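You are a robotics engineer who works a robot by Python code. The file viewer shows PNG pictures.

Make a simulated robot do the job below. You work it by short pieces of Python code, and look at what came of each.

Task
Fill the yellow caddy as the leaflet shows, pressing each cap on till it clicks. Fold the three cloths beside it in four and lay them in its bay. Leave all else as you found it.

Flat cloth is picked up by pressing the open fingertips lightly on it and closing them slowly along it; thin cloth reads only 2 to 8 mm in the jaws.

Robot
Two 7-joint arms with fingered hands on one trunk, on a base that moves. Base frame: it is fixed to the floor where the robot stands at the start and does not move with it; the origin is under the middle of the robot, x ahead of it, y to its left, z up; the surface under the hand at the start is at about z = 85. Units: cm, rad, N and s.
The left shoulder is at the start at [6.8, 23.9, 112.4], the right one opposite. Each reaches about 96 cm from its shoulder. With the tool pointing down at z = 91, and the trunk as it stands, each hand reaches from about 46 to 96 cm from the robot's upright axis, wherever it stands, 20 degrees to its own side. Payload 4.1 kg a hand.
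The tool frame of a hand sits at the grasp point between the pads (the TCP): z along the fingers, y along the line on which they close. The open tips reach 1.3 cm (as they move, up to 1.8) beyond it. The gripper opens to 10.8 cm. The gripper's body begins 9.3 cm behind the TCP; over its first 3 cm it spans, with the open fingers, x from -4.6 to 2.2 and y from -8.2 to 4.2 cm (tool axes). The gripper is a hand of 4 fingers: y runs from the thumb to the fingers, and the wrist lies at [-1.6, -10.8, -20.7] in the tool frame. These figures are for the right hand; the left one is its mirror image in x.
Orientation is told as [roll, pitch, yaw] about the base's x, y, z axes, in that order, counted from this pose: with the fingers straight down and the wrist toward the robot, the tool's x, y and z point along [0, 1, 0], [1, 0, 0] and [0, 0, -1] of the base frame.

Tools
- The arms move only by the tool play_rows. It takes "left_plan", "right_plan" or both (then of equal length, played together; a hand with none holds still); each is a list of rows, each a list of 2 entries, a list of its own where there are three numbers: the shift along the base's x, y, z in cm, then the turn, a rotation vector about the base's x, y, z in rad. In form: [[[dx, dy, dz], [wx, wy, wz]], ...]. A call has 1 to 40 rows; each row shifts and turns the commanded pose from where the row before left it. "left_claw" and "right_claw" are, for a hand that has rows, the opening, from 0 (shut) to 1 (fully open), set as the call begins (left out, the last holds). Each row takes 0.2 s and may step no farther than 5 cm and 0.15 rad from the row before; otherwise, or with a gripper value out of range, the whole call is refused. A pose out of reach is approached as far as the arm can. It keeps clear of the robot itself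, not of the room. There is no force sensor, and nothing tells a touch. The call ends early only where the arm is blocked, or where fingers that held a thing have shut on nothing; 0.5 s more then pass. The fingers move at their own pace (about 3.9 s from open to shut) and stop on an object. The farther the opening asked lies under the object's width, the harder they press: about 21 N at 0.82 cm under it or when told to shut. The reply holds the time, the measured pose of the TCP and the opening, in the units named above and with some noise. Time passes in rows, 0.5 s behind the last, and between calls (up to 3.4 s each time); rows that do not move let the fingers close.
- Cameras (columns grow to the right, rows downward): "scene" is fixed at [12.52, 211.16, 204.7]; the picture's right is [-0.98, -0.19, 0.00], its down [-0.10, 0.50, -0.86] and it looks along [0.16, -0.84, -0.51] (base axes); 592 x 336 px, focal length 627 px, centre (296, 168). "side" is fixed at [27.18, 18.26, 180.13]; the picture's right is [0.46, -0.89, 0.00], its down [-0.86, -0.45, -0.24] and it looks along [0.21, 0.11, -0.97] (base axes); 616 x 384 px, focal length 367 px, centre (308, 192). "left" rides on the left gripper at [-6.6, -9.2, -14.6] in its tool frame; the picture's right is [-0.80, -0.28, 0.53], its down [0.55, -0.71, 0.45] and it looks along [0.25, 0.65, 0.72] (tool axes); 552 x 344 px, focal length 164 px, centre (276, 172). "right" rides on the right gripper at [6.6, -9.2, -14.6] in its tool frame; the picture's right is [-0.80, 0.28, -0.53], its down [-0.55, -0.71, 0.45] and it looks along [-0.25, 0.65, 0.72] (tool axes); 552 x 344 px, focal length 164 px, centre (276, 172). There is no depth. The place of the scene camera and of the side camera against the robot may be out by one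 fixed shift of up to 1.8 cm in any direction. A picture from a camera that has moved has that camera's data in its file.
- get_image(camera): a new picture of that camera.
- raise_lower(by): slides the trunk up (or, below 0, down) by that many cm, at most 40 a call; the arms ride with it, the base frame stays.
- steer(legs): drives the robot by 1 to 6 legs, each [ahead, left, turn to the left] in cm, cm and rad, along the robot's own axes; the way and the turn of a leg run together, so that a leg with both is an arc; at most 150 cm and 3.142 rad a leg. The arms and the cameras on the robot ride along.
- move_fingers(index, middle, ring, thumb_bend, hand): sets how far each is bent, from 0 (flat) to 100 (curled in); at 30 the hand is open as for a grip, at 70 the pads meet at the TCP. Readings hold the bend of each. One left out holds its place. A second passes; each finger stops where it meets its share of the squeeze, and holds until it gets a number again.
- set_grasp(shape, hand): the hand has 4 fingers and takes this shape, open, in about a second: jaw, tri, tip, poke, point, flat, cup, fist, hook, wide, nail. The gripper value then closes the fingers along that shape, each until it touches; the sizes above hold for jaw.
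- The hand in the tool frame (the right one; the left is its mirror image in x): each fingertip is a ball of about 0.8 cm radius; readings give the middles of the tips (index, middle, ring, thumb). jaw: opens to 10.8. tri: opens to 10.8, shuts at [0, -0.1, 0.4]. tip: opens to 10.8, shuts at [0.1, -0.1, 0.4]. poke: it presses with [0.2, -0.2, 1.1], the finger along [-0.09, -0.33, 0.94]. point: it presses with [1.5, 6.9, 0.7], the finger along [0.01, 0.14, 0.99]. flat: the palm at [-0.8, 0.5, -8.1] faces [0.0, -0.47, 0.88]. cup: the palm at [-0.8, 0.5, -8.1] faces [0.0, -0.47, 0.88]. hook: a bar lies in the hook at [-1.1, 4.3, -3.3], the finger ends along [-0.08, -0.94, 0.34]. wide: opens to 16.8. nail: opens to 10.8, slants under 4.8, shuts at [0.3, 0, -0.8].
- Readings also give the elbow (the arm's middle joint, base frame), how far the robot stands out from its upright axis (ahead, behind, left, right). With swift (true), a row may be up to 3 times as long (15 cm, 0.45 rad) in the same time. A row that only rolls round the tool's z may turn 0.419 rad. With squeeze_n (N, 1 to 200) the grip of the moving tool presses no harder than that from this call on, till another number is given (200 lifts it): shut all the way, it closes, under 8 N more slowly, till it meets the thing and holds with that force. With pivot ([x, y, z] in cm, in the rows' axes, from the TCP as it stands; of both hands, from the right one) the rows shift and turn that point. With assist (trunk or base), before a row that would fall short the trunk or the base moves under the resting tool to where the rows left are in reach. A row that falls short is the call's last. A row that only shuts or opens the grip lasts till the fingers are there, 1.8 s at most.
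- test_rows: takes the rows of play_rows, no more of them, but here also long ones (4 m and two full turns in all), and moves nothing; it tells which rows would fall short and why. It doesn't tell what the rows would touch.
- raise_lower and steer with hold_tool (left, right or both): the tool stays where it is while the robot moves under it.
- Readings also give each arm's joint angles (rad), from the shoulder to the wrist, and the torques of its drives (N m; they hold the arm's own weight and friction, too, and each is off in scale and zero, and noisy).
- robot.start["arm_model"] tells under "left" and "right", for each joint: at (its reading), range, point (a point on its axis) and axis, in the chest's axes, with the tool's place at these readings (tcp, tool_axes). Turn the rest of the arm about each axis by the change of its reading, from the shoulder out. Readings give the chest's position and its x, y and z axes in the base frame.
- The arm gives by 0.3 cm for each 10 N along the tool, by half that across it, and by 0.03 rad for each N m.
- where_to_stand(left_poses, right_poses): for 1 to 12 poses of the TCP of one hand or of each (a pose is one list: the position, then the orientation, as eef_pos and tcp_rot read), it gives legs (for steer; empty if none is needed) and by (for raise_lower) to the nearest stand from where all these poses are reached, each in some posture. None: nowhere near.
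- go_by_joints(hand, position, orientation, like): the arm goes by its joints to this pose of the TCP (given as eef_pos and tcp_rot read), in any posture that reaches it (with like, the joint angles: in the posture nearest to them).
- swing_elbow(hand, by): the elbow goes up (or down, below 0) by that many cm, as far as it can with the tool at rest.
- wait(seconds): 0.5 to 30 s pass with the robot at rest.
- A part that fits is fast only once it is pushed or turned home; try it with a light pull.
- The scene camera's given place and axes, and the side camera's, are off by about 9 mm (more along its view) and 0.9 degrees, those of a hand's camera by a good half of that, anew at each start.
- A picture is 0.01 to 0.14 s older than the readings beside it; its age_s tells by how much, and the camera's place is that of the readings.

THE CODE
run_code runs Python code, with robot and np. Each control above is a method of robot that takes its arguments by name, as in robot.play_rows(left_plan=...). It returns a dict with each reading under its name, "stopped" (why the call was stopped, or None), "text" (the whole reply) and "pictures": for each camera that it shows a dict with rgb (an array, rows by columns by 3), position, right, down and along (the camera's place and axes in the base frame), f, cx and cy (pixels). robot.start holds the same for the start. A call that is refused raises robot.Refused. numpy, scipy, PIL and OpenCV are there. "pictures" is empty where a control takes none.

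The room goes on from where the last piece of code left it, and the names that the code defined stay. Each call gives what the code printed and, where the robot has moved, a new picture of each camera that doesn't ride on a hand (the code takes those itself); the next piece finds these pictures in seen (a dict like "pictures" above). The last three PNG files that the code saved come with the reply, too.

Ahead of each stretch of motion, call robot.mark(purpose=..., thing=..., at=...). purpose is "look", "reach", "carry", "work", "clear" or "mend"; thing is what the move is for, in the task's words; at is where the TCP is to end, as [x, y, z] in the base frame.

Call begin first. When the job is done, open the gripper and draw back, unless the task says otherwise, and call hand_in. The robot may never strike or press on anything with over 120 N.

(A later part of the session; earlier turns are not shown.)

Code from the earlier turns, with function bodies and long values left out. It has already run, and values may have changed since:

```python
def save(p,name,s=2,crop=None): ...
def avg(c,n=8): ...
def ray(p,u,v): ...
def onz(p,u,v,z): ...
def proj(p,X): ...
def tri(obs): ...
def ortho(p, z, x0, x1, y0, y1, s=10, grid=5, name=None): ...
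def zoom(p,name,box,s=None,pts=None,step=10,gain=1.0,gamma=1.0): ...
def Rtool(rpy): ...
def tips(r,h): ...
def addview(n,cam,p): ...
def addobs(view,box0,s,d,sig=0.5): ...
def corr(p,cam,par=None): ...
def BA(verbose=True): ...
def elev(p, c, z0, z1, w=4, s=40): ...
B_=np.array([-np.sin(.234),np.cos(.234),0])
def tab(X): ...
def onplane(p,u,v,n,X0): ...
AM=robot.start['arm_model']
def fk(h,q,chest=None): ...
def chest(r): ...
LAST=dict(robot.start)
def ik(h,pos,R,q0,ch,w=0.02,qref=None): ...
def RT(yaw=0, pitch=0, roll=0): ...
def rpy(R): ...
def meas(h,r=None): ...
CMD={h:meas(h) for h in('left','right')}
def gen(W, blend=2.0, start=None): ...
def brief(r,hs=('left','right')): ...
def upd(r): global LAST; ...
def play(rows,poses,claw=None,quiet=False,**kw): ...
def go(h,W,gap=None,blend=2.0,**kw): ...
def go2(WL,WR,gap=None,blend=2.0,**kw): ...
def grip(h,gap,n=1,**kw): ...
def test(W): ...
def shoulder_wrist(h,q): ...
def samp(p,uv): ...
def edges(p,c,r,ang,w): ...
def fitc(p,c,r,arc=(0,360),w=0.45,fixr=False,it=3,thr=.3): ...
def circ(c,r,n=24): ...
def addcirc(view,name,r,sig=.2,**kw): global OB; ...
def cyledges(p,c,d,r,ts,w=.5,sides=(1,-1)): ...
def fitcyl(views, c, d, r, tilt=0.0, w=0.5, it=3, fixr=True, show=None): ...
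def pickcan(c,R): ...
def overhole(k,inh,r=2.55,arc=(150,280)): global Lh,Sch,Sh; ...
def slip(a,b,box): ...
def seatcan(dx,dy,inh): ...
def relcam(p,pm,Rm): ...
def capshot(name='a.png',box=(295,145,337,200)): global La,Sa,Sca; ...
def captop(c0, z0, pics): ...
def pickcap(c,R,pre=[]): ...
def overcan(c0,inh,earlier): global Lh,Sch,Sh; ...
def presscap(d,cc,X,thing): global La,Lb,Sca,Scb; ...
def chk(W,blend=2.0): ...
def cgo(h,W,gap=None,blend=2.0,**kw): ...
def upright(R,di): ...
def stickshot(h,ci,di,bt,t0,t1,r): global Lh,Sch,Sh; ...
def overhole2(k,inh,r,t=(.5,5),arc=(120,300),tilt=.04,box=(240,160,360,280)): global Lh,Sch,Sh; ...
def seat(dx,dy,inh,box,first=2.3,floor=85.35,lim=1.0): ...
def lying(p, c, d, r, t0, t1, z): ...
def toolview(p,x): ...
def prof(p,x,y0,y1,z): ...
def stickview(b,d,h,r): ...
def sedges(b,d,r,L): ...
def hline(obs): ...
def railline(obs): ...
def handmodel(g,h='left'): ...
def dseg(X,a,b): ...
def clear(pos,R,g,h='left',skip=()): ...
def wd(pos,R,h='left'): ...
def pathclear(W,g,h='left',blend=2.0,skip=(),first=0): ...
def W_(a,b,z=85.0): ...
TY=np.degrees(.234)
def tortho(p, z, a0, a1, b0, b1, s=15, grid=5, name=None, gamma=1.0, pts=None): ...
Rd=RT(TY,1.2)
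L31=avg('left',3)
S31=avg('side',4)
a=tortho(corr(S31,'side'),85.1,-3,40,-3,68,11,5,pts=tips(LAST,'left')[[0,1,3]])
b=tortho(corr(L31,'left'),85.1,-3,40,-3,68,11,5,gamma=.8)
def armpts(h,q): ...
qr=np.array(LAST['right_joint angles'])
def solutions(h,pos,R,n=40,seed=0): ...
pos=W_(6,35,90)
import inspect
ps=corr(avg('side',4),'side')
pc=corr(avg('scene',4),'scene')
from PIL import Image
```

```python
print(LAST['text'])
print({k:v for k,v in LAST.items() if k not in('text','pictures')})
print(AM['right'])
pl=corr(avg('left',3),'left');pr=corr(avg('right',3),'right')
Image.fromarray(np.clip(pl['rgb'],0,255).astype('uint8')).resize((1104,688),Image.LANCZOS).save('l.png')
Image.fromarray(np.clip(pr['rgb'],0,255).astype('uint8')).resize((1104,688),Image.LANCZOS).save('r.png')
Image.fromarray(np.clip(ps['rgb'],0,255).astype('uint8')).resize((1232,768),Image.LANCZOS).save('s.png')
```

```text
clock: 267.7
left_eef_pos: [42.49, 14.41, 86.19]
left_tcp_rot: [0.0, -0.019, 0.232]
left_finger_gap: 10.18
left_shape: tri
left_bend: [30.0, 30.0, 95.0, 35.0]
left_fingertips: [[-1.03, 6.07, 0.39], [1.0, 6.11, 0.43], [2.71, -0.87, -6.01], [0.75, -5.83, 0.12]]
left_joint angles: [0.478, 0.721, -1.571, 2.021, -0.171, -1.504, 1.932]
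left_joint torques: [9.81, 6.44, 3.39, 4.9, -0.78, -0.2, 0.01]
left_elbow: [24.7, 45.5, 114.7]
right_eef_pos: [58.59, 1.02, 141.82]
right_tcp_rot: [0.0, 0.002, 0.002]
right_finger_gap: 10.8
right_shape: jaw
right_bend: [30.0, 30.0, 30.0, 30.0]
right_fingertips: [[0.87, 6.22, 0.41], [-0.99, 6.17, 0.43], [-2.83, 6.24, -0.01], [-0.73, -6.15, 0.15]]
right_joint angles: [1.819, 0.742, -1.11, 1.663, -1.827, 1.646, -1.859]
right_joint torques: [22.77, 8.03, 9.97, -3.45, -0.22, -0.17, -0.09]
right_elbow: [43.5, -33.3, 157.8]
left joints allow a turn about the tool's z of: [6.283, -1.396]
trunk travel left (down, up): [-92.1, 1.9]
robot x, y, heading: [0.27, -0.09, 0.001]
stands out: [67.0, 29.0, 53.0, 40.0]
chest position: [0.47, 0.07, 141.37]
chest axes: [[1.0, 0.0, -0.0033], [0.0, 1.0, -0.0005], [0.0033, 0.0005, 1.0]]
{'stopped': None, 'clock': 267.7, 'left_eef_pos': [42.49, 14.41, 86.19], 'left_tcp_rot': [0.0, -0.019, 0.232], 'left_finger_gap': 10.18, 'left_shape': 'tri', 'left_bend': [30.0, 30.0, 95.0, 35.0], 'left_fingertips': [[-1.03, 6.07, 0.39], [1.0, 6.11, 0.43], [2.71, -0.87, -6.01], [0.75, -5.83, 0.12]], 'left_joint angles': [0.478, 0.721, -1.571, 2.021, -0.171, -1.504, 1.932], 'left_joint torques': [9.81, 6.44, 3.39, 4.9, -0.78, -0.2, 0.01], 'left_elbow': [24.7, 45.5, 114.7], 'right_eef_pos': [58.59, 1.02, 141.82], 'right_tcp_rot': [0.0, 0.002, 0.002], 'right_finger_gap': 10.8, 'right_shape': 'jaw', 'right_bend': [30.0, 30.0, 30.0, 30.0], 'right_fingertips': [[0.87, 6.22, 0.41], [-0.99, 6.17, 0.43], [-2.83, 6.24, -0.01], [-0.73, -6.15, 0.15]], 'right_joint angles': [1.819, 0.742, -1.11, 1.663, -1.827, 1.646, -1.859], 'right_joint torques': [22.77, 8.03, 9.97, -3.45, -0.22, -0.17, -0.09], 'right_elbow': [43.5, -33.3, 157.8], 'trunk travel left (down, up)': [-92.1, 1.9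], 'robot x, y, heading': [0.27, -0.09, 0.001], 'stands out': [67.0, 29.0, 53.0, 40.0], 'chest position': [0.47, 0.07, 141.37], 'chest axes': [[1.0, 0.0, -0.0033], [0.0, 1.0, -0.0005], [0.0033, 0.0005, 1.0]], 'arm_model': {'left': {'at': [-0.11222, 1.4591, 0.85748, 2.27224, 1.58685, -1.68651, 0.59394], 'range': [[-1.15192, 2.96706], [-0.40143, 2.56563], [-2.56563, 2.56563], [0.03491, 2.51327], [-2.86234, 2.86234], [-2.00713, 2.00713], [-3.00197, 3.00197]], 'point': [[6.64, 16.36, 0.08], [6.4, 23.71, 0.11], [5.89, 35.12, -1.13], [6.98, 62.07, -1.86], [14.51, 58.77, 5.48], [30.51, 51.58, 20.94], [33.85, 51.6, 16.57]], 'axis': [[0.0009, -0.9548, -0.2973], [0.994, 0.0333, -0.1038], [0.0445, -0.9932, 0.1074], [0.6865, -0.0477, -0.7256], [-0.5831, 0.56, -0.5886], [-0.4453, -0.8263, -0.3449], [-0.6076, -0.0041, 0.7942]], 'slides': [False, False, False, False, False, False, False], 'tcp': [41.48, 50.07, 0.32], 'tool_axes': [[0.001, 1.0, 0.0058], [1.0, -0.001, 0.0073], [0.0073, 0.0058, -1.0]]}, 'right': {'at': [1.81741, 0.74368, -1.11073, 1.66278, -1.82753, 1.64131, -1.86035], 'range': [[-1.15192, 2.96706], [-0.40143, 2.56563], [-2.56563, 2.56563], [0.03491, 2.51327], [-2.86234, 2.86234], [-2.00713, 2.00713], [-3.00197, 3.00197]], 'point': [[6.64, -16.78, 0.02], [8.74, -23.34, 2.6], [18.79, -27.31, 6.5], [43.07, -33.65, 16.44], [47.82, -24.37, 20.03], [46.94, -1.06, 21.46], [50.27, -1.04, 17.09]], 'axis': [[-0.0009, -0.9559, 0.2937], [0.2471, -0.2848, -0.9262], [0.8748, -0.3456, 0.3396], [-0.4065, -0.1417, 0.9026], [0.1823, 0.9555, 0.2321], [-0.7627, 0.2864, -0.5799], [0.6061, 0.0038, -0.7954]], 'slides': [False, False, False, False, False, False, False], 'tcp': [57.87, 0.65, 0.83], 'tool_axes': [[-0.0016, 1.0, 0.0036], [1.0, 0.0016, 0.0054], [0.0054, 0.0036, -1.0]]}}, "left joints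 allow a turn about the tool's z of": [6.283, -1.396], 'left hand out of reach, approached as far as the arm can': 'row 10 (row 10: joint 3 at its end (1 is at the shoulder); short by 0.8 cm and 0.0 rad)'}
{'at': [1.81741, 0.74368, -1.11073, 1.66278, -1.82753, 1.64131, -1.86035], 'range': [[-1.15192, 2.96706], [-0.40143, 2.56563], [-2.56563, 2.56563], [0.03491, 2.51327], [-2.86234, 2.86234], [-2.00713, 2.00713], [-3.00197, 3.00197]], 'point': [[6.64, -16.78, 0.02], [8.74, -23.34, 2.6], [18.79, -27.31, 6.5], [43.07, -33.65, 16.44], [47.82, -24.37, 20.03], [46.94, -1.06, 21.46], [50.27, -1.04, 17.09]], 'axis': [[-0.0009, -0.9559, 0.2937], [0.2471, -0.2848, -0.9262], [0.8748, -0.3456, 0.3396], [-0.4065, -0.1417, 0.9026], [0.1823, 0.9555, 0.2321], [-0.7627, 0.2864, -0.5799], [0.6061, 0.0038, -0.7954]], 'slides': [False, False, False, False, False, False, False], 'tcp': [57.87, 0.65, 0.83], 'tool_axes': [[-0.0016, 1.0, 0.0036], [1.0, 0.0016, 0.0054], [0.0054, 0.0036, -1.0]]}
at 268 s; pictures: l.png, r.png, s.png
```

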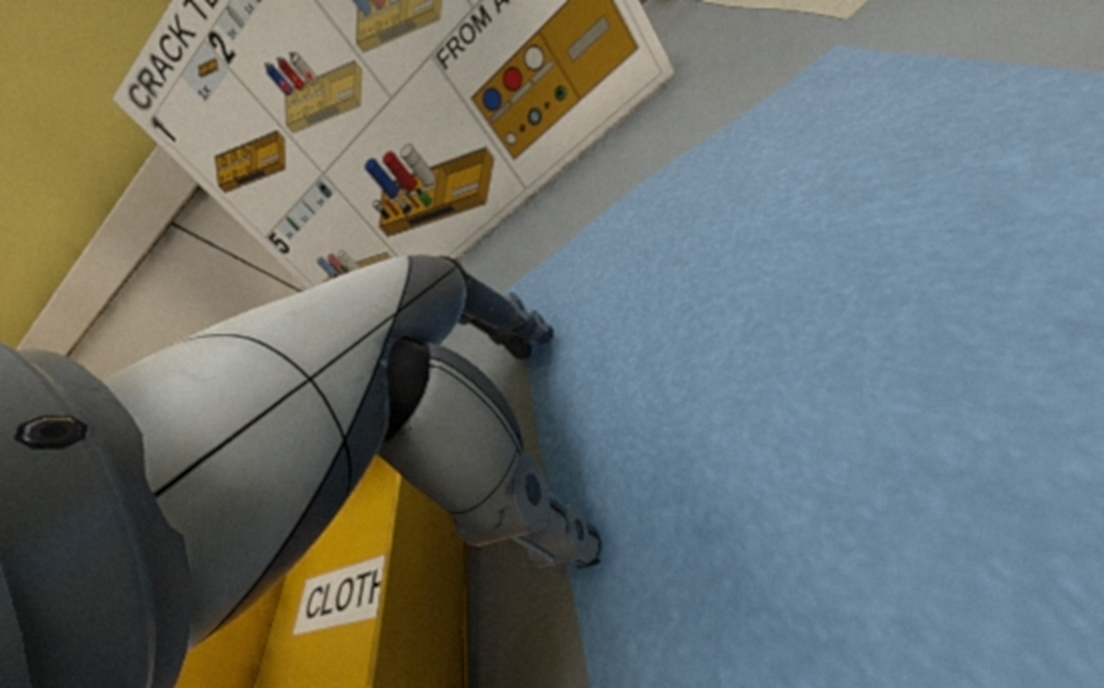

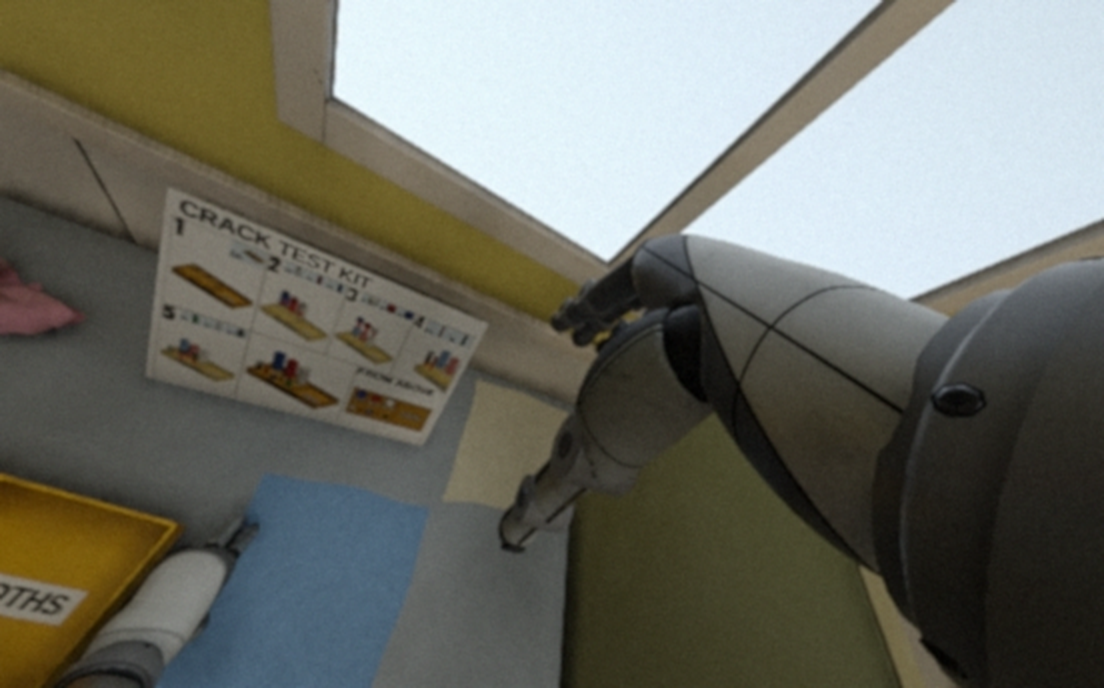

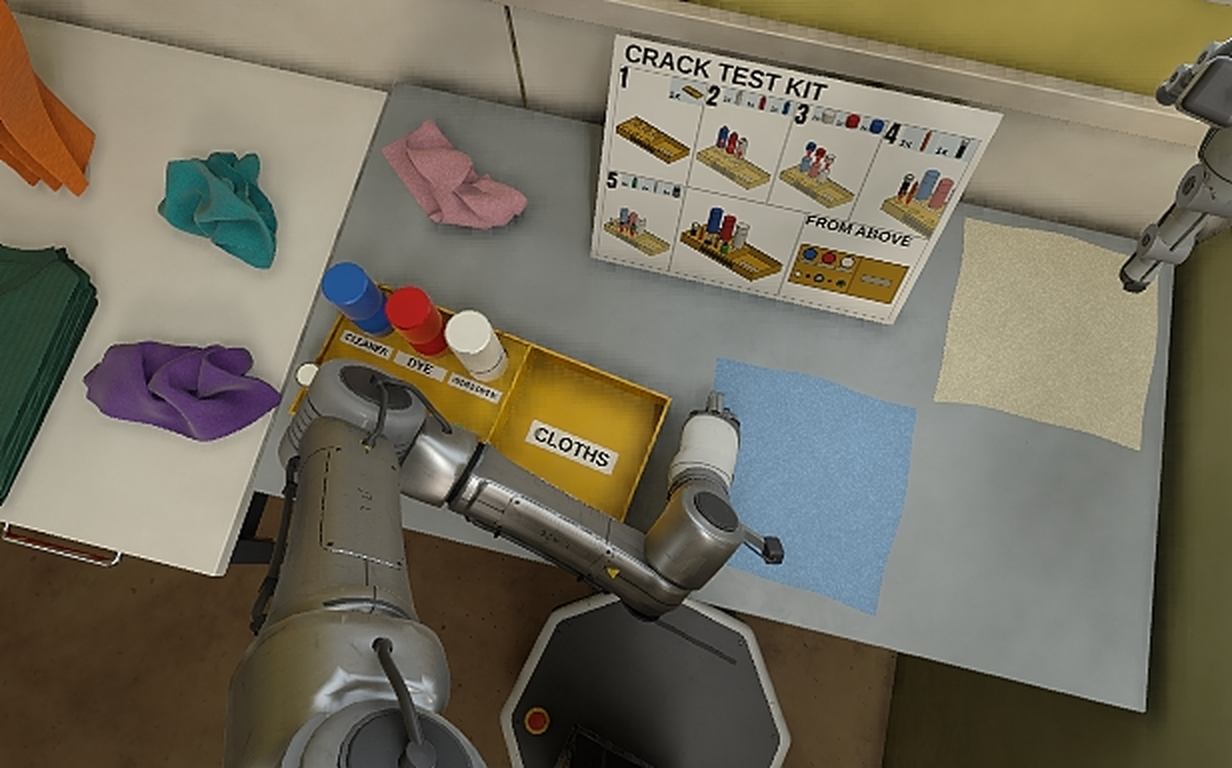

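```python
q0=np.array(LAST['right_joint angles']);ch=chest(LAST)
qL=np.array(LAST['left_joint angles']);_,_,ptsL,_=armpts('left',qL)
print('left elbow/wrist',tab(ptsL[3]).round(1),tab(ptsL[5]).round(1))
tgt=W_(6,35,96);Rg=RT(TY,1.2)
sols=solutions('right',tgt,Rg,n=80)
sols=sorted(sols,key=lambda q:tab(armpts('right',q)[2][3])[1])
for q in sols[::2]:
    t,R,p,ax=armpts('right',q);print(q.round(2),tab(p[3]).round(1))
```

```text
left elbow/wrist [  7.5  91.3 114.7] [  6.1  58.6 106.8]
[ 0.71  0.8  -1.82  2.37 -0.19 -1.51  1.76] [ -8.2   0.1 120.5]
[ 0.61  0.8  -1.72  2.37 -0.2  -1.51  1.65] [-11.    0.3 118.5]
[ 0.57  0.8  -1.68  2.37 -0.21 -1.51  1.61] [-11.9   0.4 117.8]
[ 0.54  0.79 -1.65  2.37 -0.21 -1.51  1.58] [-12.8   0.6 117.1]
[ 0.44  0.77 -1.55  2.37 -0.22 -1.5   1.48] [-15.4   1.3 115.3]
[ 1.    0.75 -2.14  2.38 -0.15 -1.51  2.07] [ -0.2   1.7 126.9]
[ 1.03  0.74 -2.16  2.38 -0.15 -1.51  2.1 ] [  0.4   2.  127.4]
[ 0.26  0.71 -1.35  2.36 -0.25 -1.49  1.27] [-20.6   3.9 111.7]
[ 0.12  0.63 -1.21  2.35 -0.27 -1.47  1.1 ] [-24.7   6.9 109.1]
[-0.05  0.49 -1.02  2.34 -0.29 -1.45  0.85] [-29.7  12.7 106.3]
[-0.18  0.34 -0.89  2.33 -0.32 -1.42  0.63] [-33.3  19.  104.7]
[ 1.56  0.32 -2.27  2.33 -2.84  1.45 -0.59] [ 13.9  20.  140.6]
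[ 1.56  0.32 -2.27  2.33 -2.84  1.45 -0.59] [ 13.9  20.  140.6]
[ 1.56  0.32 -2.27  2.33 -2.84  1.45 -0.59] [ 13.9  20.  140.6]
[ 1.56  0.32 -2.27  2.33 -2.84  1.45 -0.59] [ 13.9  20.  140.6]
[ 1.56  0.32 -2.27  2.33 -2.84  1.45 -0.59] [ 13.9  20.  140.6]
[-0.32  0.11 -0.73  2.31 -0.34 -1.37  0.32] [-36.2  28.6 104.3]
[-0.35  0.06 -0.7   2.31 -0.35 -1.36  0.26] [-36.5  30.4 104.5]
[-0.37  0.01 -0.68  2.31 -0.35 -1.35  0.2 ] [-36.7  32.5 104.7]
[-0.44 -0.13 -0.6   2.31 -0.36 -1.32  0.02] [-36.8  38.3 105.9]
[-0.54 -0.38 -0.5   2.3  -0.36 -1.27 -0.28] [-35.1  47.  109.2]
[-0.54 -0.38 -0.5   2.3  -0.36 -1.27 -0.28] [-35.1  47.  109.2]
[-0.54 -0.38 -0.5   2.3  -0.36 -1.27 -0.28] [-35.1  47.  109.2]
at 268 s; pictures: none, as the robot has not moved
```

```python
ch2=(ch[0]+10*B_,ch[1])
tgt=W_(28,35,97)
lo,hi=np.array(AM['right']['range']).T
res=[]
for j1 in np.arange(-.2,1.3,.15):
    qs=np.array([j1,.6,-1.2-j1*.7,1.9,-.2,-1.4,1+j1]);q,e=ik('right',tgt,Rg,qs,ch2,w=.05)
    t,R,p,ax=fk('right',q,ch2);print(q.round(2),round(e,2),tab(p[3]).round(1));res.append(q)
for q1 in (res[3],res[5]):
  print('path to',q1.round(2))
  for s in np.linspace(0,1,11):
    q=q0+s*(q1-q0);t,R,p,ax=fk('right',q,ch2)
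    print(round(s,1),'elbow',tab(p[3]).round(0),'wrist',tab(p[5]).round(0),'tcp',tab(t).round(0),clear(t,R,10.8,'right'))
tortho(ps,85.1,0,36,28,64,26,2,'t_side.png')
pr=corr(avg('right',4),'right');tortho(pr,85.1,0,36,28,64,26,2,'t_r.png')
```

```text
[ 0.38  0.51 -0.74  1.9   0.22 -1.26  0.73] 0.0 [-12.9  18.5 110.5]
[ 0.44  0.6  -0.84  1.91  0.24 -1.23  0.84] 0.0 [-11.9  15.9 112.7]
[ 0.51  0.68 -0.96  1.92  0.26 -1.18  0.96] 0.0 [-10.7  13.5 115.3]
[ 0.59  0.75 -1.09  1.92  0.28 -1.14  1.09] 0.0 [ -9.1  11.4 118.3]
[ 0.69  0.81 -1.24  1.93  0.28 -1.08  1.23] 0.0 [ -7.3   9.8 121.6]
[ 0.81  0.86 -1.4   1.93  0.28 -1.03  1.36] 0.0 [ -5.4   8.8 125.1]
[ 0.93  0.89 -1.56  1.93  0.26 -0.97  1.51] 0.0 [ -3.3   8.3 128.5]
[ 1.06  0.9  -1.73  1.93  0.24 -0.92  1.66] 0.0 [ -1.2   8.5 132. ]
[ 1.18  0.89 -1.9   1.92  0.21 -0.86  1.81] 0.0 [  0.9   9.2 135.2]
[ 1.31  0.86 -2.07  1.91  0.16 -0.81  1.97] 0.0 [  3.   10.5 138.4]
path to [ 0.59  0.75 -1.09  1.92  0.28 -1.14  1.09]
0.0 elbow [  8.  20. 158.] wrist [ 19.  51. 163.] tcp [ 30.  50. 142.] (np.float64(25.17), 'wall')
0.1 elbow [  8.  19. 153.] wrist [ 20.  49. 159.] tcp [ 27.  57. 138.] (np.float64(27.55), 'wall')
0.2 elbow [  8.  17. 149.] wrist [ 21.  47. 155.] tcp [ 25.  63. 139.] (np.float64(30.29), 'wall')
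0.3 elbow [  8.  16. 145.] wrist [ 21.  45. 151.] tcp [ 25.  66. 141.] (np.float64(32.37), 'wall')
0.4 elbow [  7.  15. 140.] wrist [ 22.  43. 147.] tcp [ 28.  66. 144.] (np.float64(29.79), 'wall')
0.5 elbow [  5.  14. 136.] wrist [ 22.  41. 143.] tcp [ 33.  62. 144.] (np.float64(27.54), 'wall')
0.6 elbow [  3.  13. 132.] wrist [ 22.  40. 139.] tcp [ 39.  56. 140.] (np.float64(21.77), 'wall')
0.7 elbow [  1.  12. 128.] wrist [ 22.  38. 134.] tcp [ 42.  49. 131.] (np.float64(19.94), 'wall')
0.8 elbow [ -2.  12. 124.] wrist [ 21.  36. 128.] tcp [ 42.  43. 120.] (np.float64(14.91), 'leaflet')
0.9 elbow [ -5.  11. 121.] wrist [ 19.  34. 123.] tcp [ 37.  38. 108.] (np.float64(10.26), 'leaflet')
1.0 elbow [ -9.  11. 118.] wrist [ 17.  33. 117.] tcp [28. 35. 97.] (np.float64(10.51), 'leaflet')
path to [ 0.81  0.86 -1.4   1.93  0.28 -1.03  1.36]
0.0 elbow [  8.  20. 158.] wrist [ 19.  51. 163.] tcp [ 30.  50. 142.] (np.float64(25.17), 'wall')
0.1 elbow [  8.  19. 154.] wrist [ 20.  49. 159.] tcp [ 28.  56. 138.] (np.float64(27.42), 'wall')
0.2 elbow [  8.  17. 151.] wrist [ 21.  47. 155.] tcp [ 26.  62. 137.] (np.float64(30.16), 'wall')
0.3 elbow [  7.  16. 147.] wrist [ 21.  45. 151.] tcp [ 26.  65. 139.] (np.float64(31.87), 'wall')
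0.4 elbow [  7.  14. 143.] wrist [ 22.  44. 147.] tcp [ 28.  65. 140.] (np.float64(29.72), 'wall')
0.5 elbow [  6.  13. 140.] wrist [ 22.  42. 143.] tcp [ 33.  62. 139.] (np.float64(27.52), 'wall')
0.6 elbow [  4.  12. 137.] wrist [ 22.  40. 139.] tcp [ 37.  58. 135.] (np.float64(22.56), 'wall')
0.7 elbow [  2.  11. 133.] wrist [ 22.  38. 134.] tcp [ 40.  52. 128.] (np.float64(20.65), 'leaflet')
0.8 elbow [ -0.  10. 130.] wrist [ 21.  36. 128.] tcp [ 40.  45. 118.] (np.float64(15.16), 'leaflet')
0.9 elbow [ -3.   9. 128.] wrist [ 19.  35. 123.] tcp [ 36.  40. 107.] (np.float64(10.67), 'leaflet')
1.0 elbow [ -5.   9. 125.] wrist [ 17.  33. 117.] tcp [28. 35. 97.] (np.float64(10.51), 'leaflet')
at 268 s; pictures: t_side.png, t_r.png
```

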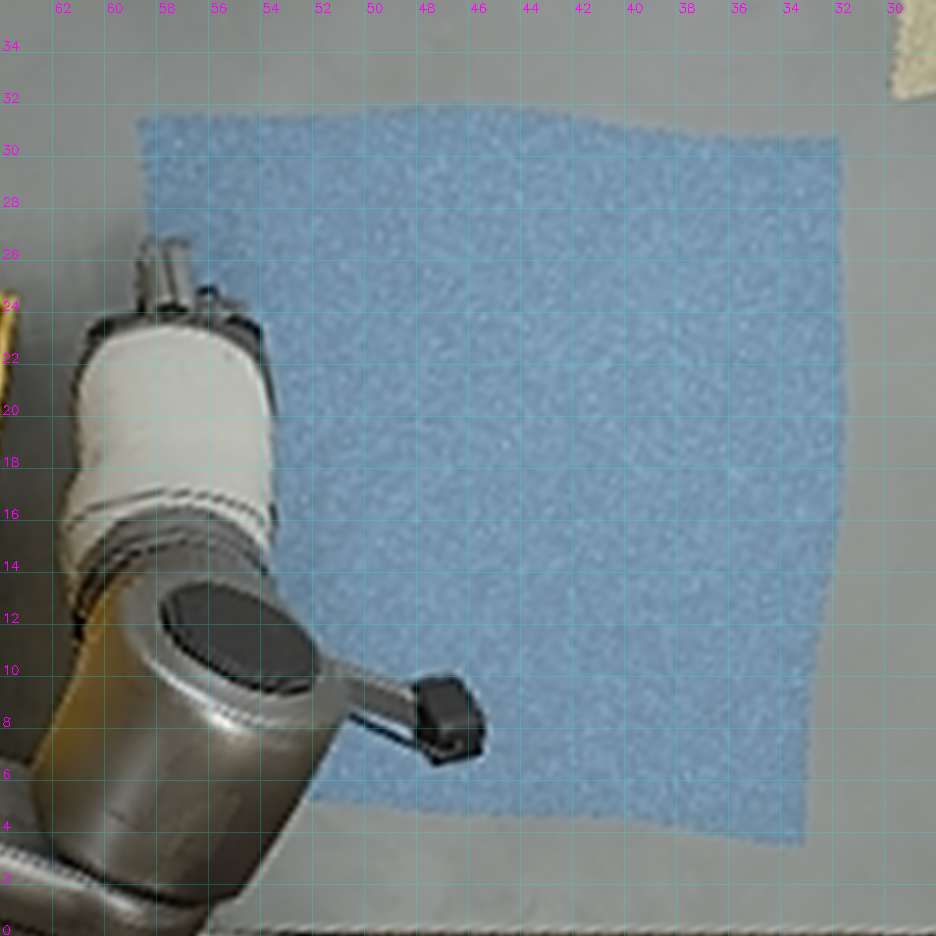

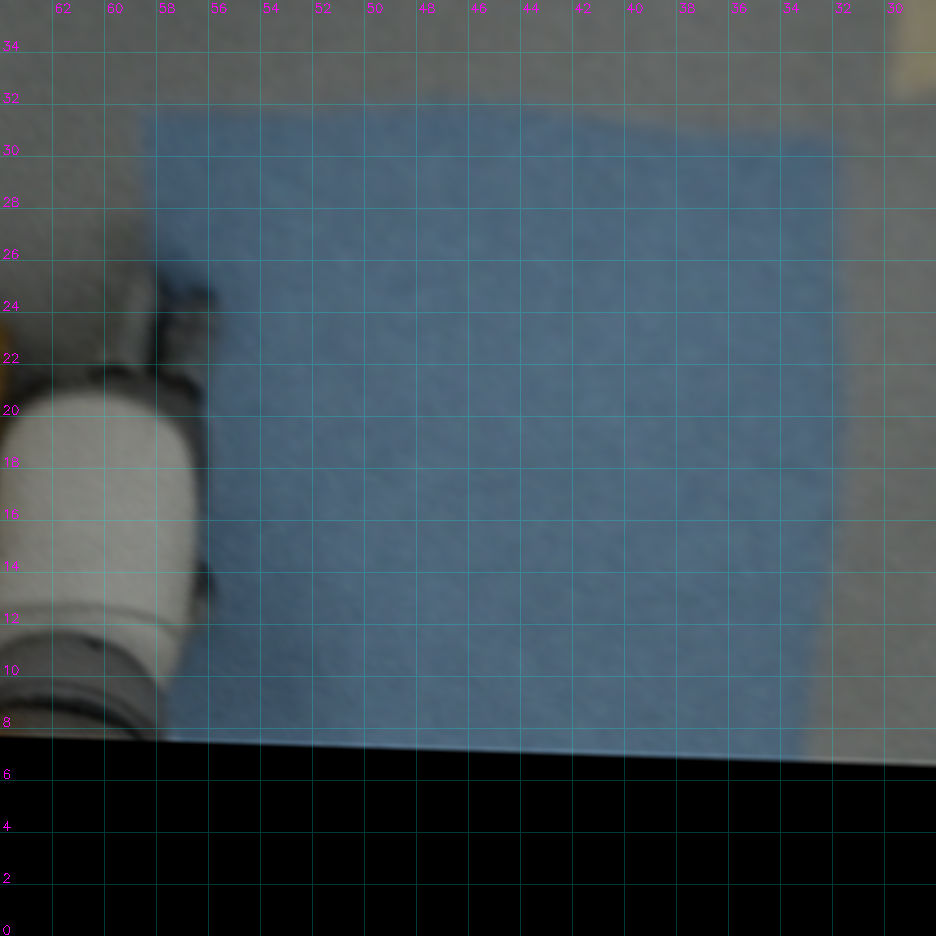

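```python
Rd=RT(TY,1.2)
robot.mark(purpose='reach',thing='blue cloth',at=W_(28,56,91).round(1).tolist())
W=[(W_(17.8,57,89.5),Rd,1.5),(W_(28,56,91),Rd,3)]
pathclear(W,10.8)
cgo('left',W)
r=upd(robot.steer(legs=[[-10*np.sin(np.radians(TY)),10*np.cos(np.radians(TY)),0]],hold_tool='left'))
print(r['text'])
print(tab(np.array(r['left_elbow'])),tab(np.array(r['right_elbow'])))
```

```text
least clearance ((np.float64(2.58), 'rim'), 0)
left 8 rows; wrist distance 42.6..47.3 max step 2.89 0.000
in reach
8 rows
left pos [52.81 15.76 90.97] err [-0.1  -0.06 -0.03] rot err [ 0.03 -0.11 -0.11] gap 10.77 bend [30.0, 30.0, 95.0, 25.0] elbow [29.9, 45.8, 118.9]
clock: 273.8
left_eef_pos: [52.9, 15.67, 90.98]
left_tcp_rot: [0.0, -0.021, 0.232]
left_finger_gap: 10.77
left_shape: tri
left_bend: [30.0, 30.0, 95.0, 25.0]
left_fingertips: [[-1.03, 6.07, 0.39], [0.93, 6.19, 0.44], [2.71, -0.87, -6.01], [0.74, -6.09, 0.2]]
left_joint angles: [0.723, 0.518, -1.452, 1.819, 0.105, -1.515, 1.824]
left_joint torques: [16.92, 2.97, 6.58, 5.31, -1.47, -0.11, 0.1]
left_elbow: [31.6, 46.8, 116.5]
right_eef_pos: [56.33, 10.63, 141.8]
right_tcp_rot: [0.0, 0.002, 0.002]
right_finger_gap: 10.8
right_shape: jaw
right_bend: [30.0, 30.0, 30.0, 30.0]
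right_fingertips: [[0.87, 6.22, 0.41], [-0.99, 6.17, 0.43], [-2.83, 6.24, -0.01], [-0.73, -6.15, 0.15]]
right_joint angles: [1.819, 0.742, -1.11, 1.667, -1.827, 1.646, -1.855]
right_joint torques: [22.44, 8.93, 10.13, -2.89, -0.15, -0.2, -0.03]
right_elbow: [41.2, -23.6, 157.8]
trunk travel left (down, up): [-92.1, 1.9]
robot x, y, heading: [-2.16, 9.53, -0.001]
stands out: [67.0, 29.0, 43.0, 40.0]
chest position: [-1.71, 9.69, 141.43]
chest axes: [[1.0, -0.0001, -0.0043], [0.0001, 1.0, 0.0001], [0.0043, -0.0001, 1.0]]
[ 14.45  91.08 116.5 ] [  7.47  20.37 157.8 ]
at 274 s; pictures: scene, side
```

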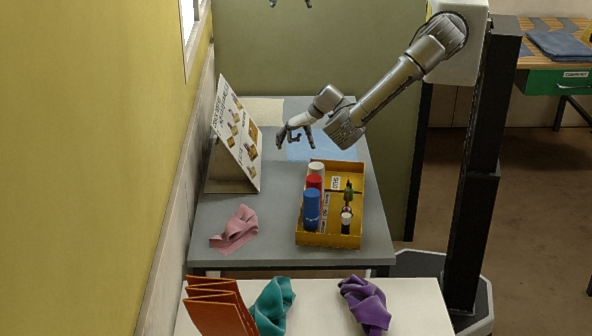

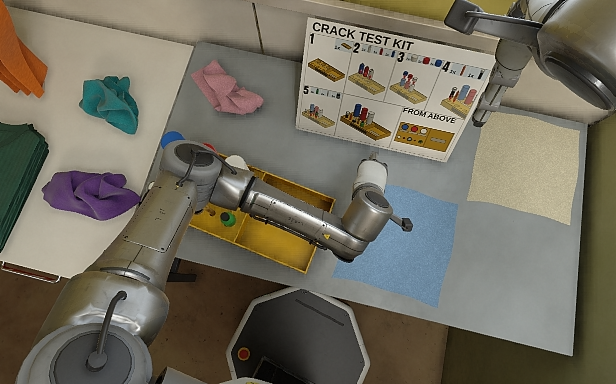

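```python
robot.mark(purpose='reach',thing='blue cloth',at=W_(27.5,34.2,94).round(1).tolist())
upd(robot.set_grasp(shape='tri',hand='right'))
q1,e=ik('right',W_(27.5,34.2,94),Rd,np.array([0.59,0.72,-1.05,1.9,0.28,-1.14,1.05]),chest(LAST),w=.05);print(q1.round(2),e,tab(armpts('right',q1)[2][3]))
r=upd(robot.go_by_joints(hand='right',position=W_(27.5,34.2,94).tolist(),orientation=list(map(float,rpy(Rd))),like=q1.tolist()))
print(r['text'])
CMD['right']=(W_(27.5,34.2,94),Rd)
print(meas('right')[0]-CMD['right'][0],tab(np.array(r['right_elbow'])))
```

```text
[ 0.53  0.72 -1.07  1.87  0.23 -1.08  1.06] 1.5558835501527293e-05 [-10.71  12.07 116.52]
clock: 279.0
left_eef_pos: [52.88, 15.65, 90.98]
left_tcp_rot: [0.0, -0.023, 0.232]
left_finger_gap: 10.77
left_shape: tri
left_bend: [30.0, 30.0, 95.0, 25.0]
left_fingertips: [[-1.03, 6.07, 0.39], [0.93, 6.19, 0.44], [2.71, -0.87, -6.01], [0.74, -6.09, 0.2]]
left_joint angles: [0.723, 0.517, -1.452, 1.815, 0.105, -1.513, 1.824]
left_joint torques: [17.01, 3.3, 6.48, 4.51, -1.31, -0.04, 0.08]
left_elbow: [31.6, 46.8, 116.5]
right_eef_pos: [57.51, -5.54, 94.04]
right_tcp_rot: [-0.002, -0.023, 0.236]
right_finger_gap: 10.54
right_shape: tri
right_bend: [30.0, 30.0, 95.0, 31.0]
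right_fingertips: [[0.98, 6.09, 0.35], [-0.99, 6.17, 0.43], [-2.69, -0.77, -5.9], [-0.73, -6.15, 0.15]]
right_joint angles: [0.499, 0.709, -1.03, 1.874, 0.218, -1.091, 1.019]
right_joint torques: [16.29, 9.14, 8.68, 5.95, -1.7, 0.52, -0.02]
right_elbow: [24.5, -35.5, 115.9]
trunk travel left (down, up): [-92.1, 1.9]
robot x, y, heading: [-2.16, 9.52, -0.001]
stands out: [68.0, 29.0, 43.0, 53.0]
chest position: [-1.79, 9.63, 141.49]
chest axes: [[1.0, 0.0, -0.0037], [0.0, 1.0, 0.0004], [0.0037, -0.0004, 1.0]]
[ 0.03 -0.03  0.04] [-11.54  12.67 115.9 ]
at 279 s; pictures: scene, side
```

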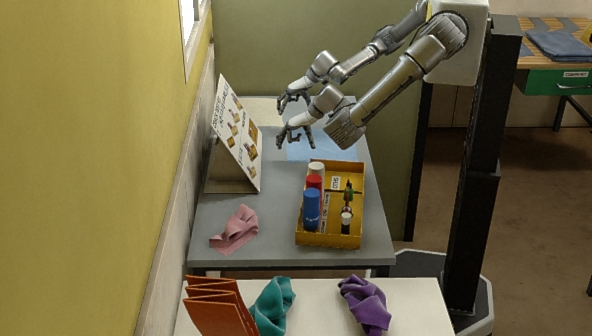

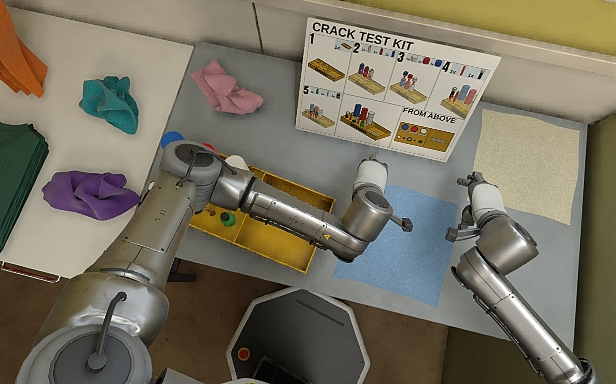

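```python
robot.mark(purpose='reach',thing='blue cloth',at=W_(28.0,56,88).round(1).tolist())
r=go2([(W_(28.0,56,88),Rd,1,.12,9)],[(W_(27.3,34.2,88),Rd,1,.12,9)],gap=3.6,squeeze_n=7)
for h in('left','right'): print(h,r[h+'_fingertips'],r[h+'_finger_gap'],tab(tips(r,h)).round(2),tab(np.array(r[h+'_elbow'])).round(1))
def hp(names=('left','right'),s=2):
    P={}
    for n in names:
        P[n]=corr(avg(n,3),n);im=np.clip(P[n]['rgb'],0,255)/255;im=(255*np.clip(im/np.percentile(im,99.5),0,1)**.85).astype('uint8')
        Image.fromarray(im).resize((im.shape[1]*s,im.shape[0]*s),Image.LANCZOS).save(n+'.png')
    return P
P=hp()
a=tortho(P['left'],85.1,16,38,28,64,26,2);b=tortho(P['right'],85.1,16,38,28,64,26,2,gamma=.7)
Image.fromarray(np.vstack([a,b])).save('o.png')
```

```text
11 rows
left pos [52.92 15.72 87.99] err [ 0.01 -0.1  -0.01] rot err [ 0.14 -0.09 -0.11] gap 3.81 bend [57.0, 57.0, 95.0, 56.0] elbow [30.7, 46.2, 115.4]
right pos [57.23 -5.61 87.99] err [-0.06 -0.06 -0.01] rot err [-0.11 -0.03  0.11] gap 3.63 bend [57.0, 57.0, 95.0, 56.0] elbow [22.8, -33.7, 113.5]
left [[-0.89, 2.53, 0.44], [0.98, 2.67, 0.4], [2.71, -0.87, -6.01], [0.21, -2.58, 0.34]] 3.81 [[30.52 55.01 87.61]
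 [30.67 56.88 87.65]
 [26.98 58.6  93.98]
 [25.41 56.12 87.59]] [ 13.4  90.7 115.4]
right [[0.99, 2.62, 0.43], [-0.94, 2.51, 0.42], [-2.68, -0.85, -5.91], [-0.15, -2.65, 0.33]] 3.63 [[29.86 35.15 87.61]
 [29.75 33.22 87.62]
 [26.26 31.49 93.89]
 [24.59 34.   87.6 ]] [-12.8  14.8 113.5]
at 282 s; pictures: scene, side, left.png, right.png, o.png
```

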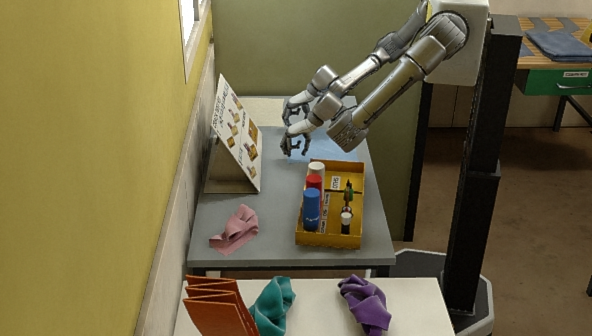

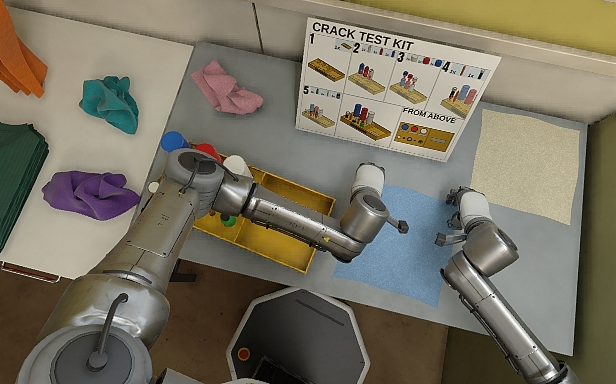

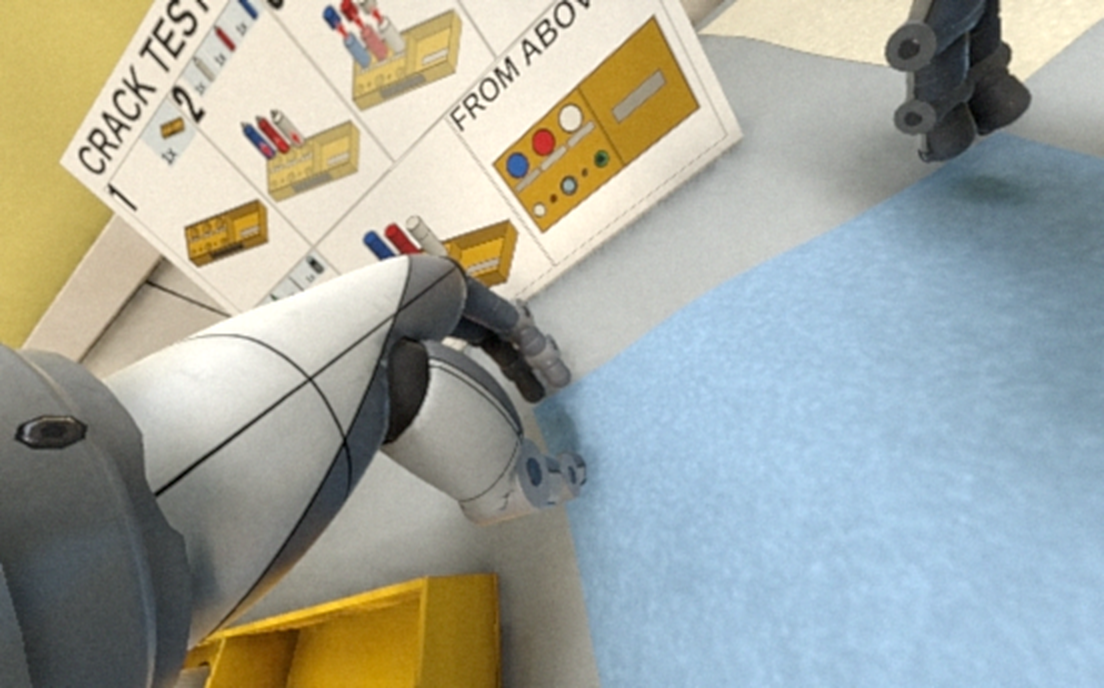

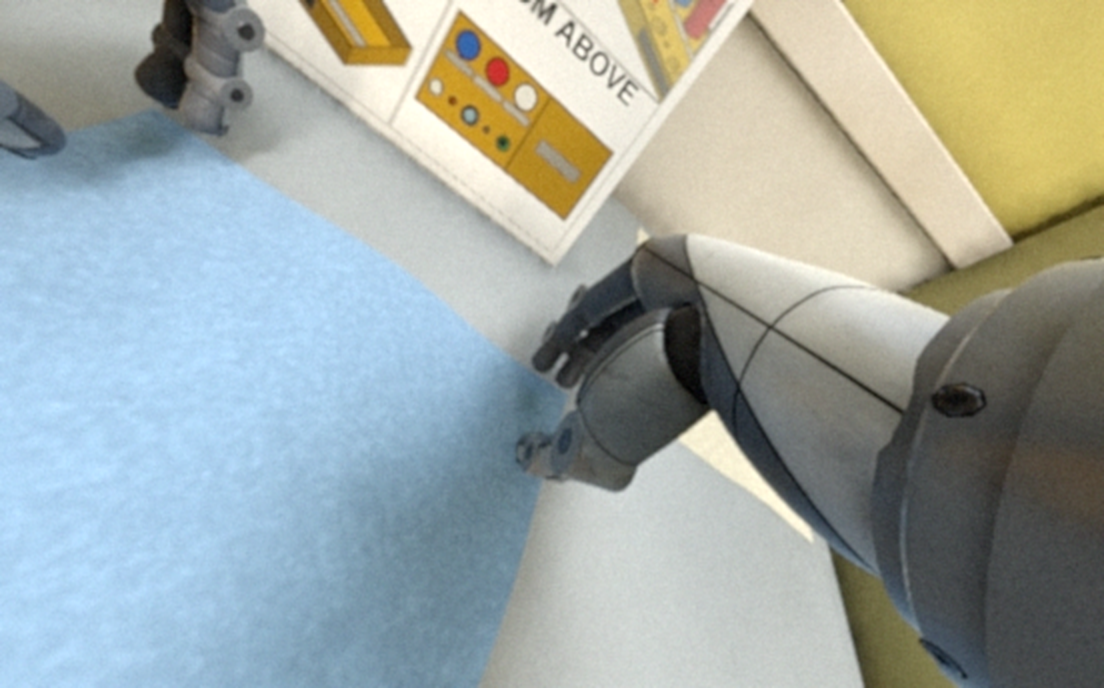

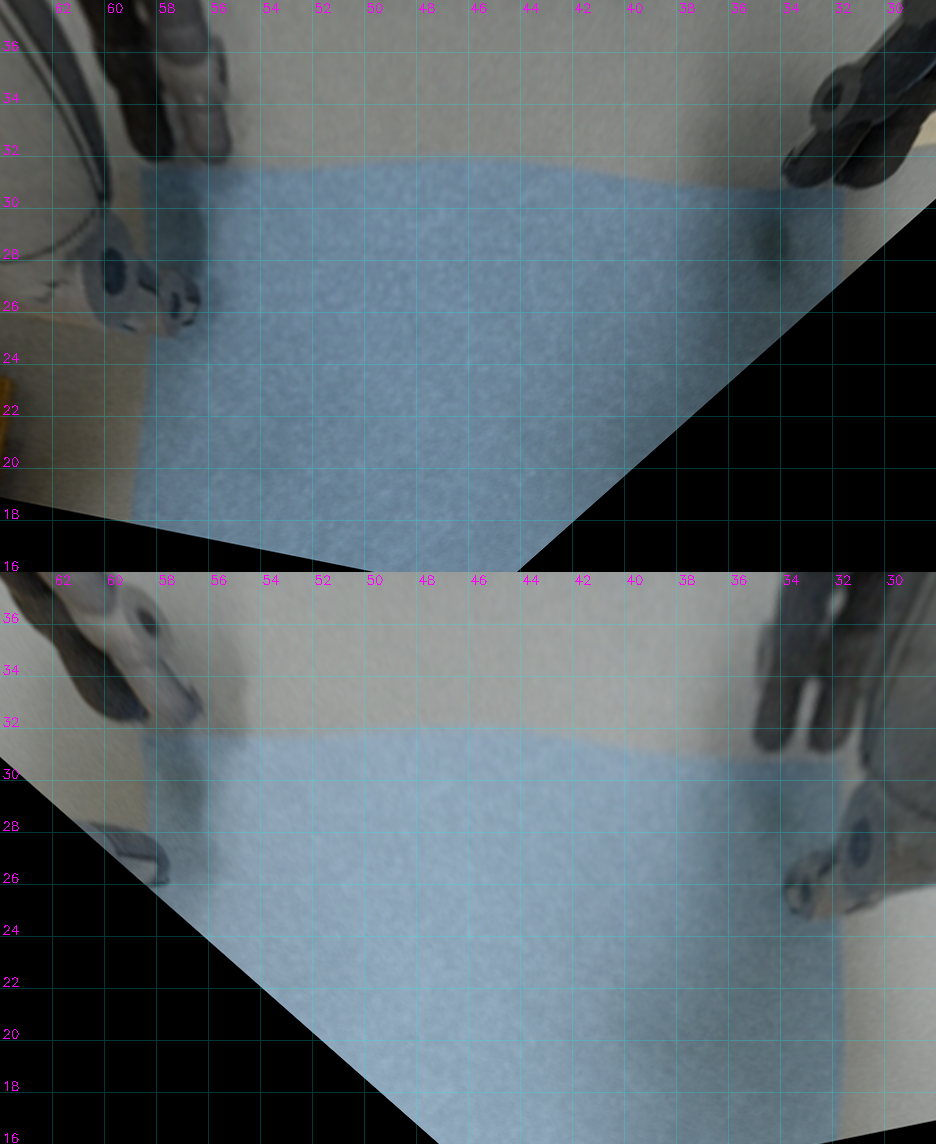

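```python
robot.mark(purpose='reach',thing='blue cloth',at=W_(28.1,56,86).round(1).tolist())
r=go2([(W_(28.1,56,86.0),Rd,.7)],[(W_(27.4,34.2,86.0),Rd,.7)],blend=1.5)
for h in('left','right'): print(h,r[h+'_fingertips'],tab(tips(r,h))[:,2].round(2))
r=grip(['left','right'],0,1,squeeze_n=7)
for h in('left','right'): print(h,r[h+'_fingertips'],tab(tips(r,h)).round(2))
P=hp()
```

```text
5 rows
left pos [52.98 15.79 86.3 ] err [-0.03 -0.05  0.3 ] rot err [ 0.11  0.02 -0.23] gap 3.85 bend [57.0, 57.0, 95.0, 55.0] elbow [30.6, 45.8, 115.1]
right pos [57.41 -5.56 86.36] err [ 0.03 -0.03  0.36] rot err [-0.26  0.11  0.17] gap 3.7 bend [57.0, 57.0, 95.0, 56.0] elbow [23.0, -33.1, 113.2]
left [[-0.89, 2.53, 0.44], [0.98, 2.67, 0.4], [2.71, -0.87, -6.01], [0.21, -2.58, 0.34]] [85.91 85.96 92.3  85.91]
right [[0.99, 2.62, 0.43], [-0.94, 2.51, 0.42], [-2.68, -0.85, -5.91], [-0.15, -2.65, 0.33]] [85.97 85.99 92.26 85.98]
1 rows
left pos [52.98 15.74 86.16] err [-0.03 -0.1   0.16] rot err [ 0.04 -0.17 -0.11] gap 1.15 bend [70.0, 69.0, 100.0, 66.0] elbow [30.5, 45.7, 115.0]
right pos [57.45 -5.5  86.44] err [0.07 0.03 0.44] rot err [-0.11 -0.03  0.17] gap 0.0 bend [71.0, 71.0, 98.0, 69.0] elbow [23.0, -33.2, 113.1]
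left [[-0.89, 1.02, 0.43], [0.99, 1.08, 0.34], [2.7, -0.39, -7.13], [-0.23, -0.78, 0.09]] [[29.08 55.02 85.75]
 [29.14 56.9  85.85]
 [27.49 58.61 93.28]
 [27.27 55.68 86.05]]
right [[1.03, 0.0, 0.36], [-0.81, 0.14, 0.49], [-2.67, -0.77, -6.51], [-0.03, -1.13, 0.34]] [[27.48 35.24 86.08]
 [27.62 33.4  85.95]
 [26.57 31.55 92.94]
 [26.35 34.18 86.08]]
at 286 s; pictures: scene, side, left.png, right.png
```

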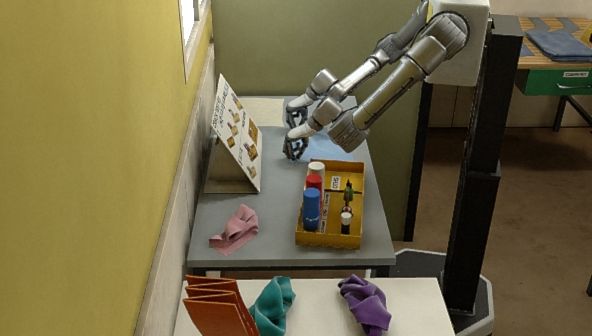

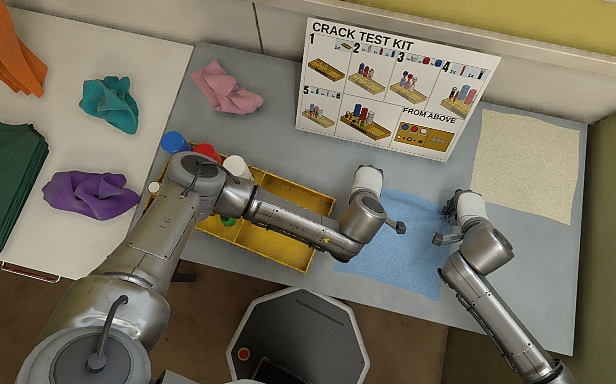

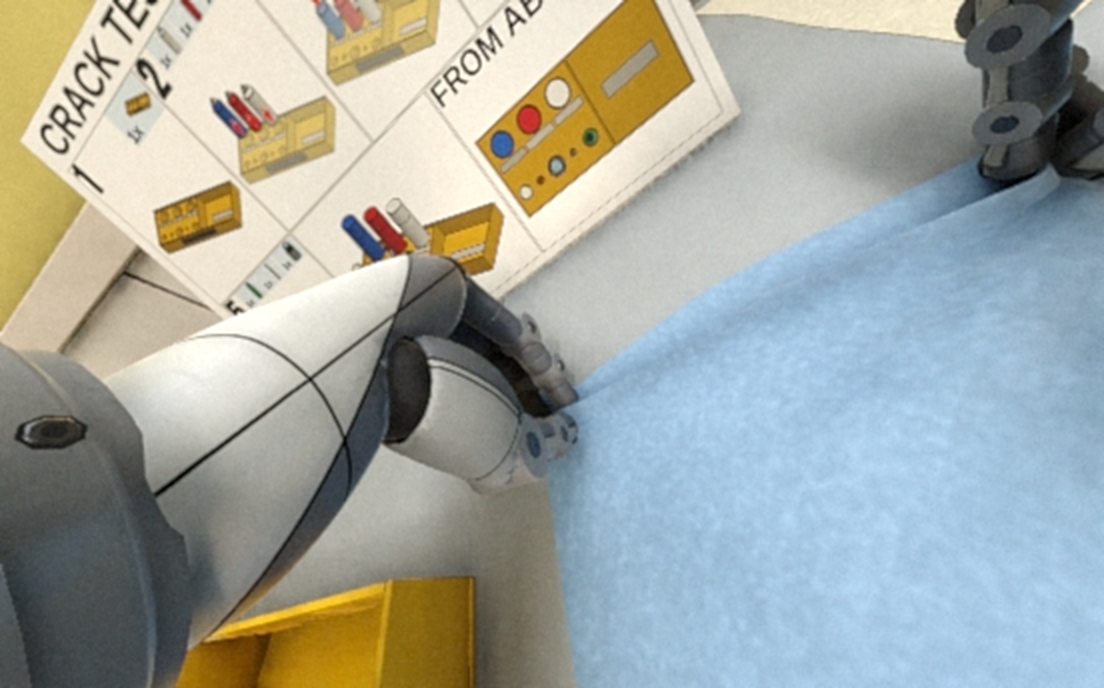

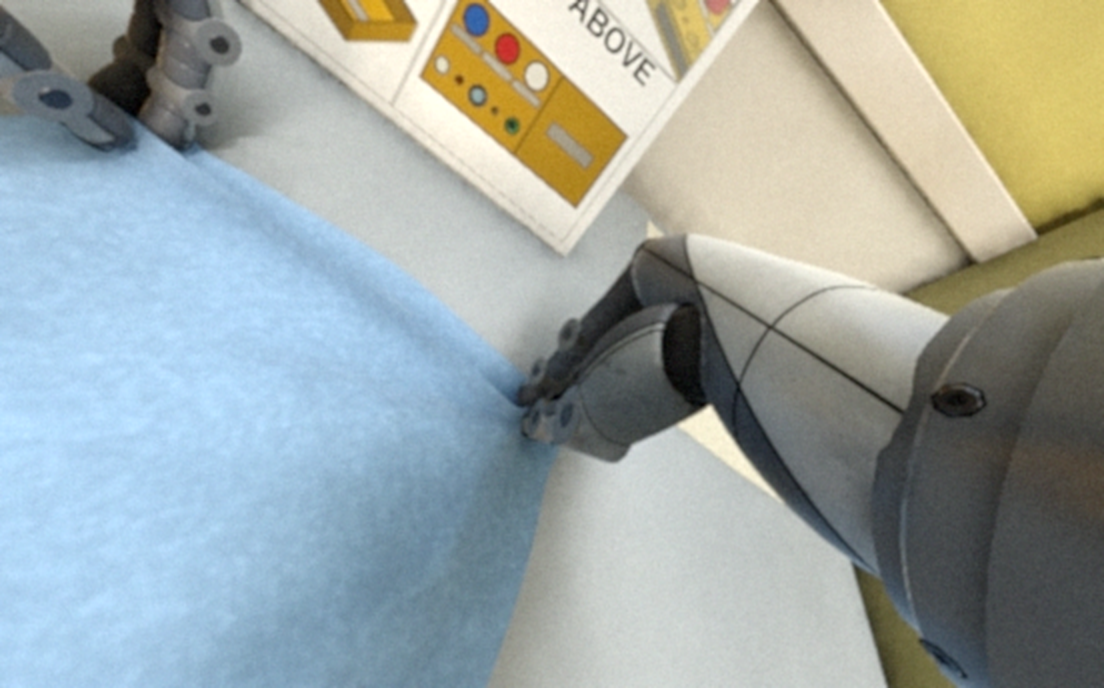

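```python
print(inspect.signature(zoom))
P={n:corr(avg(n,5),n) for n in('left','right','side')}
def crop(p,box,s,gamma=.7):
    im=np.clip(p['rgb'],0,255)[box[1]:box[3],box[0]:box[2]]/255;im=(255*np.clip(im/np.percentile(im,99.5),0,1)**gamma).astype('uint8')
    return np.array(Image.fromarray(im).resize((im.shape[1]*s,im.shape[0]*s),Image.BICUBIC))
Image.fromarray(np.vstack([np.hstack([crop(P['left'],(240,170,330,240),7),crop(P['left'],(462,45,552,115),7)]),np.hstack([crop(P['right'],(20,30,110,100),7),crop(P['right'],(220,170,310,240),7)])])).save('z.png')
tortho(P['side'],85.1,0,36,28,64,26,2,'t_side.png')
```

```text
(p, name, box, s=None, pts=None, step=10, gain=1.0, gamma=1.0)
at 286 s; pictures: z.png, t_side.png
```

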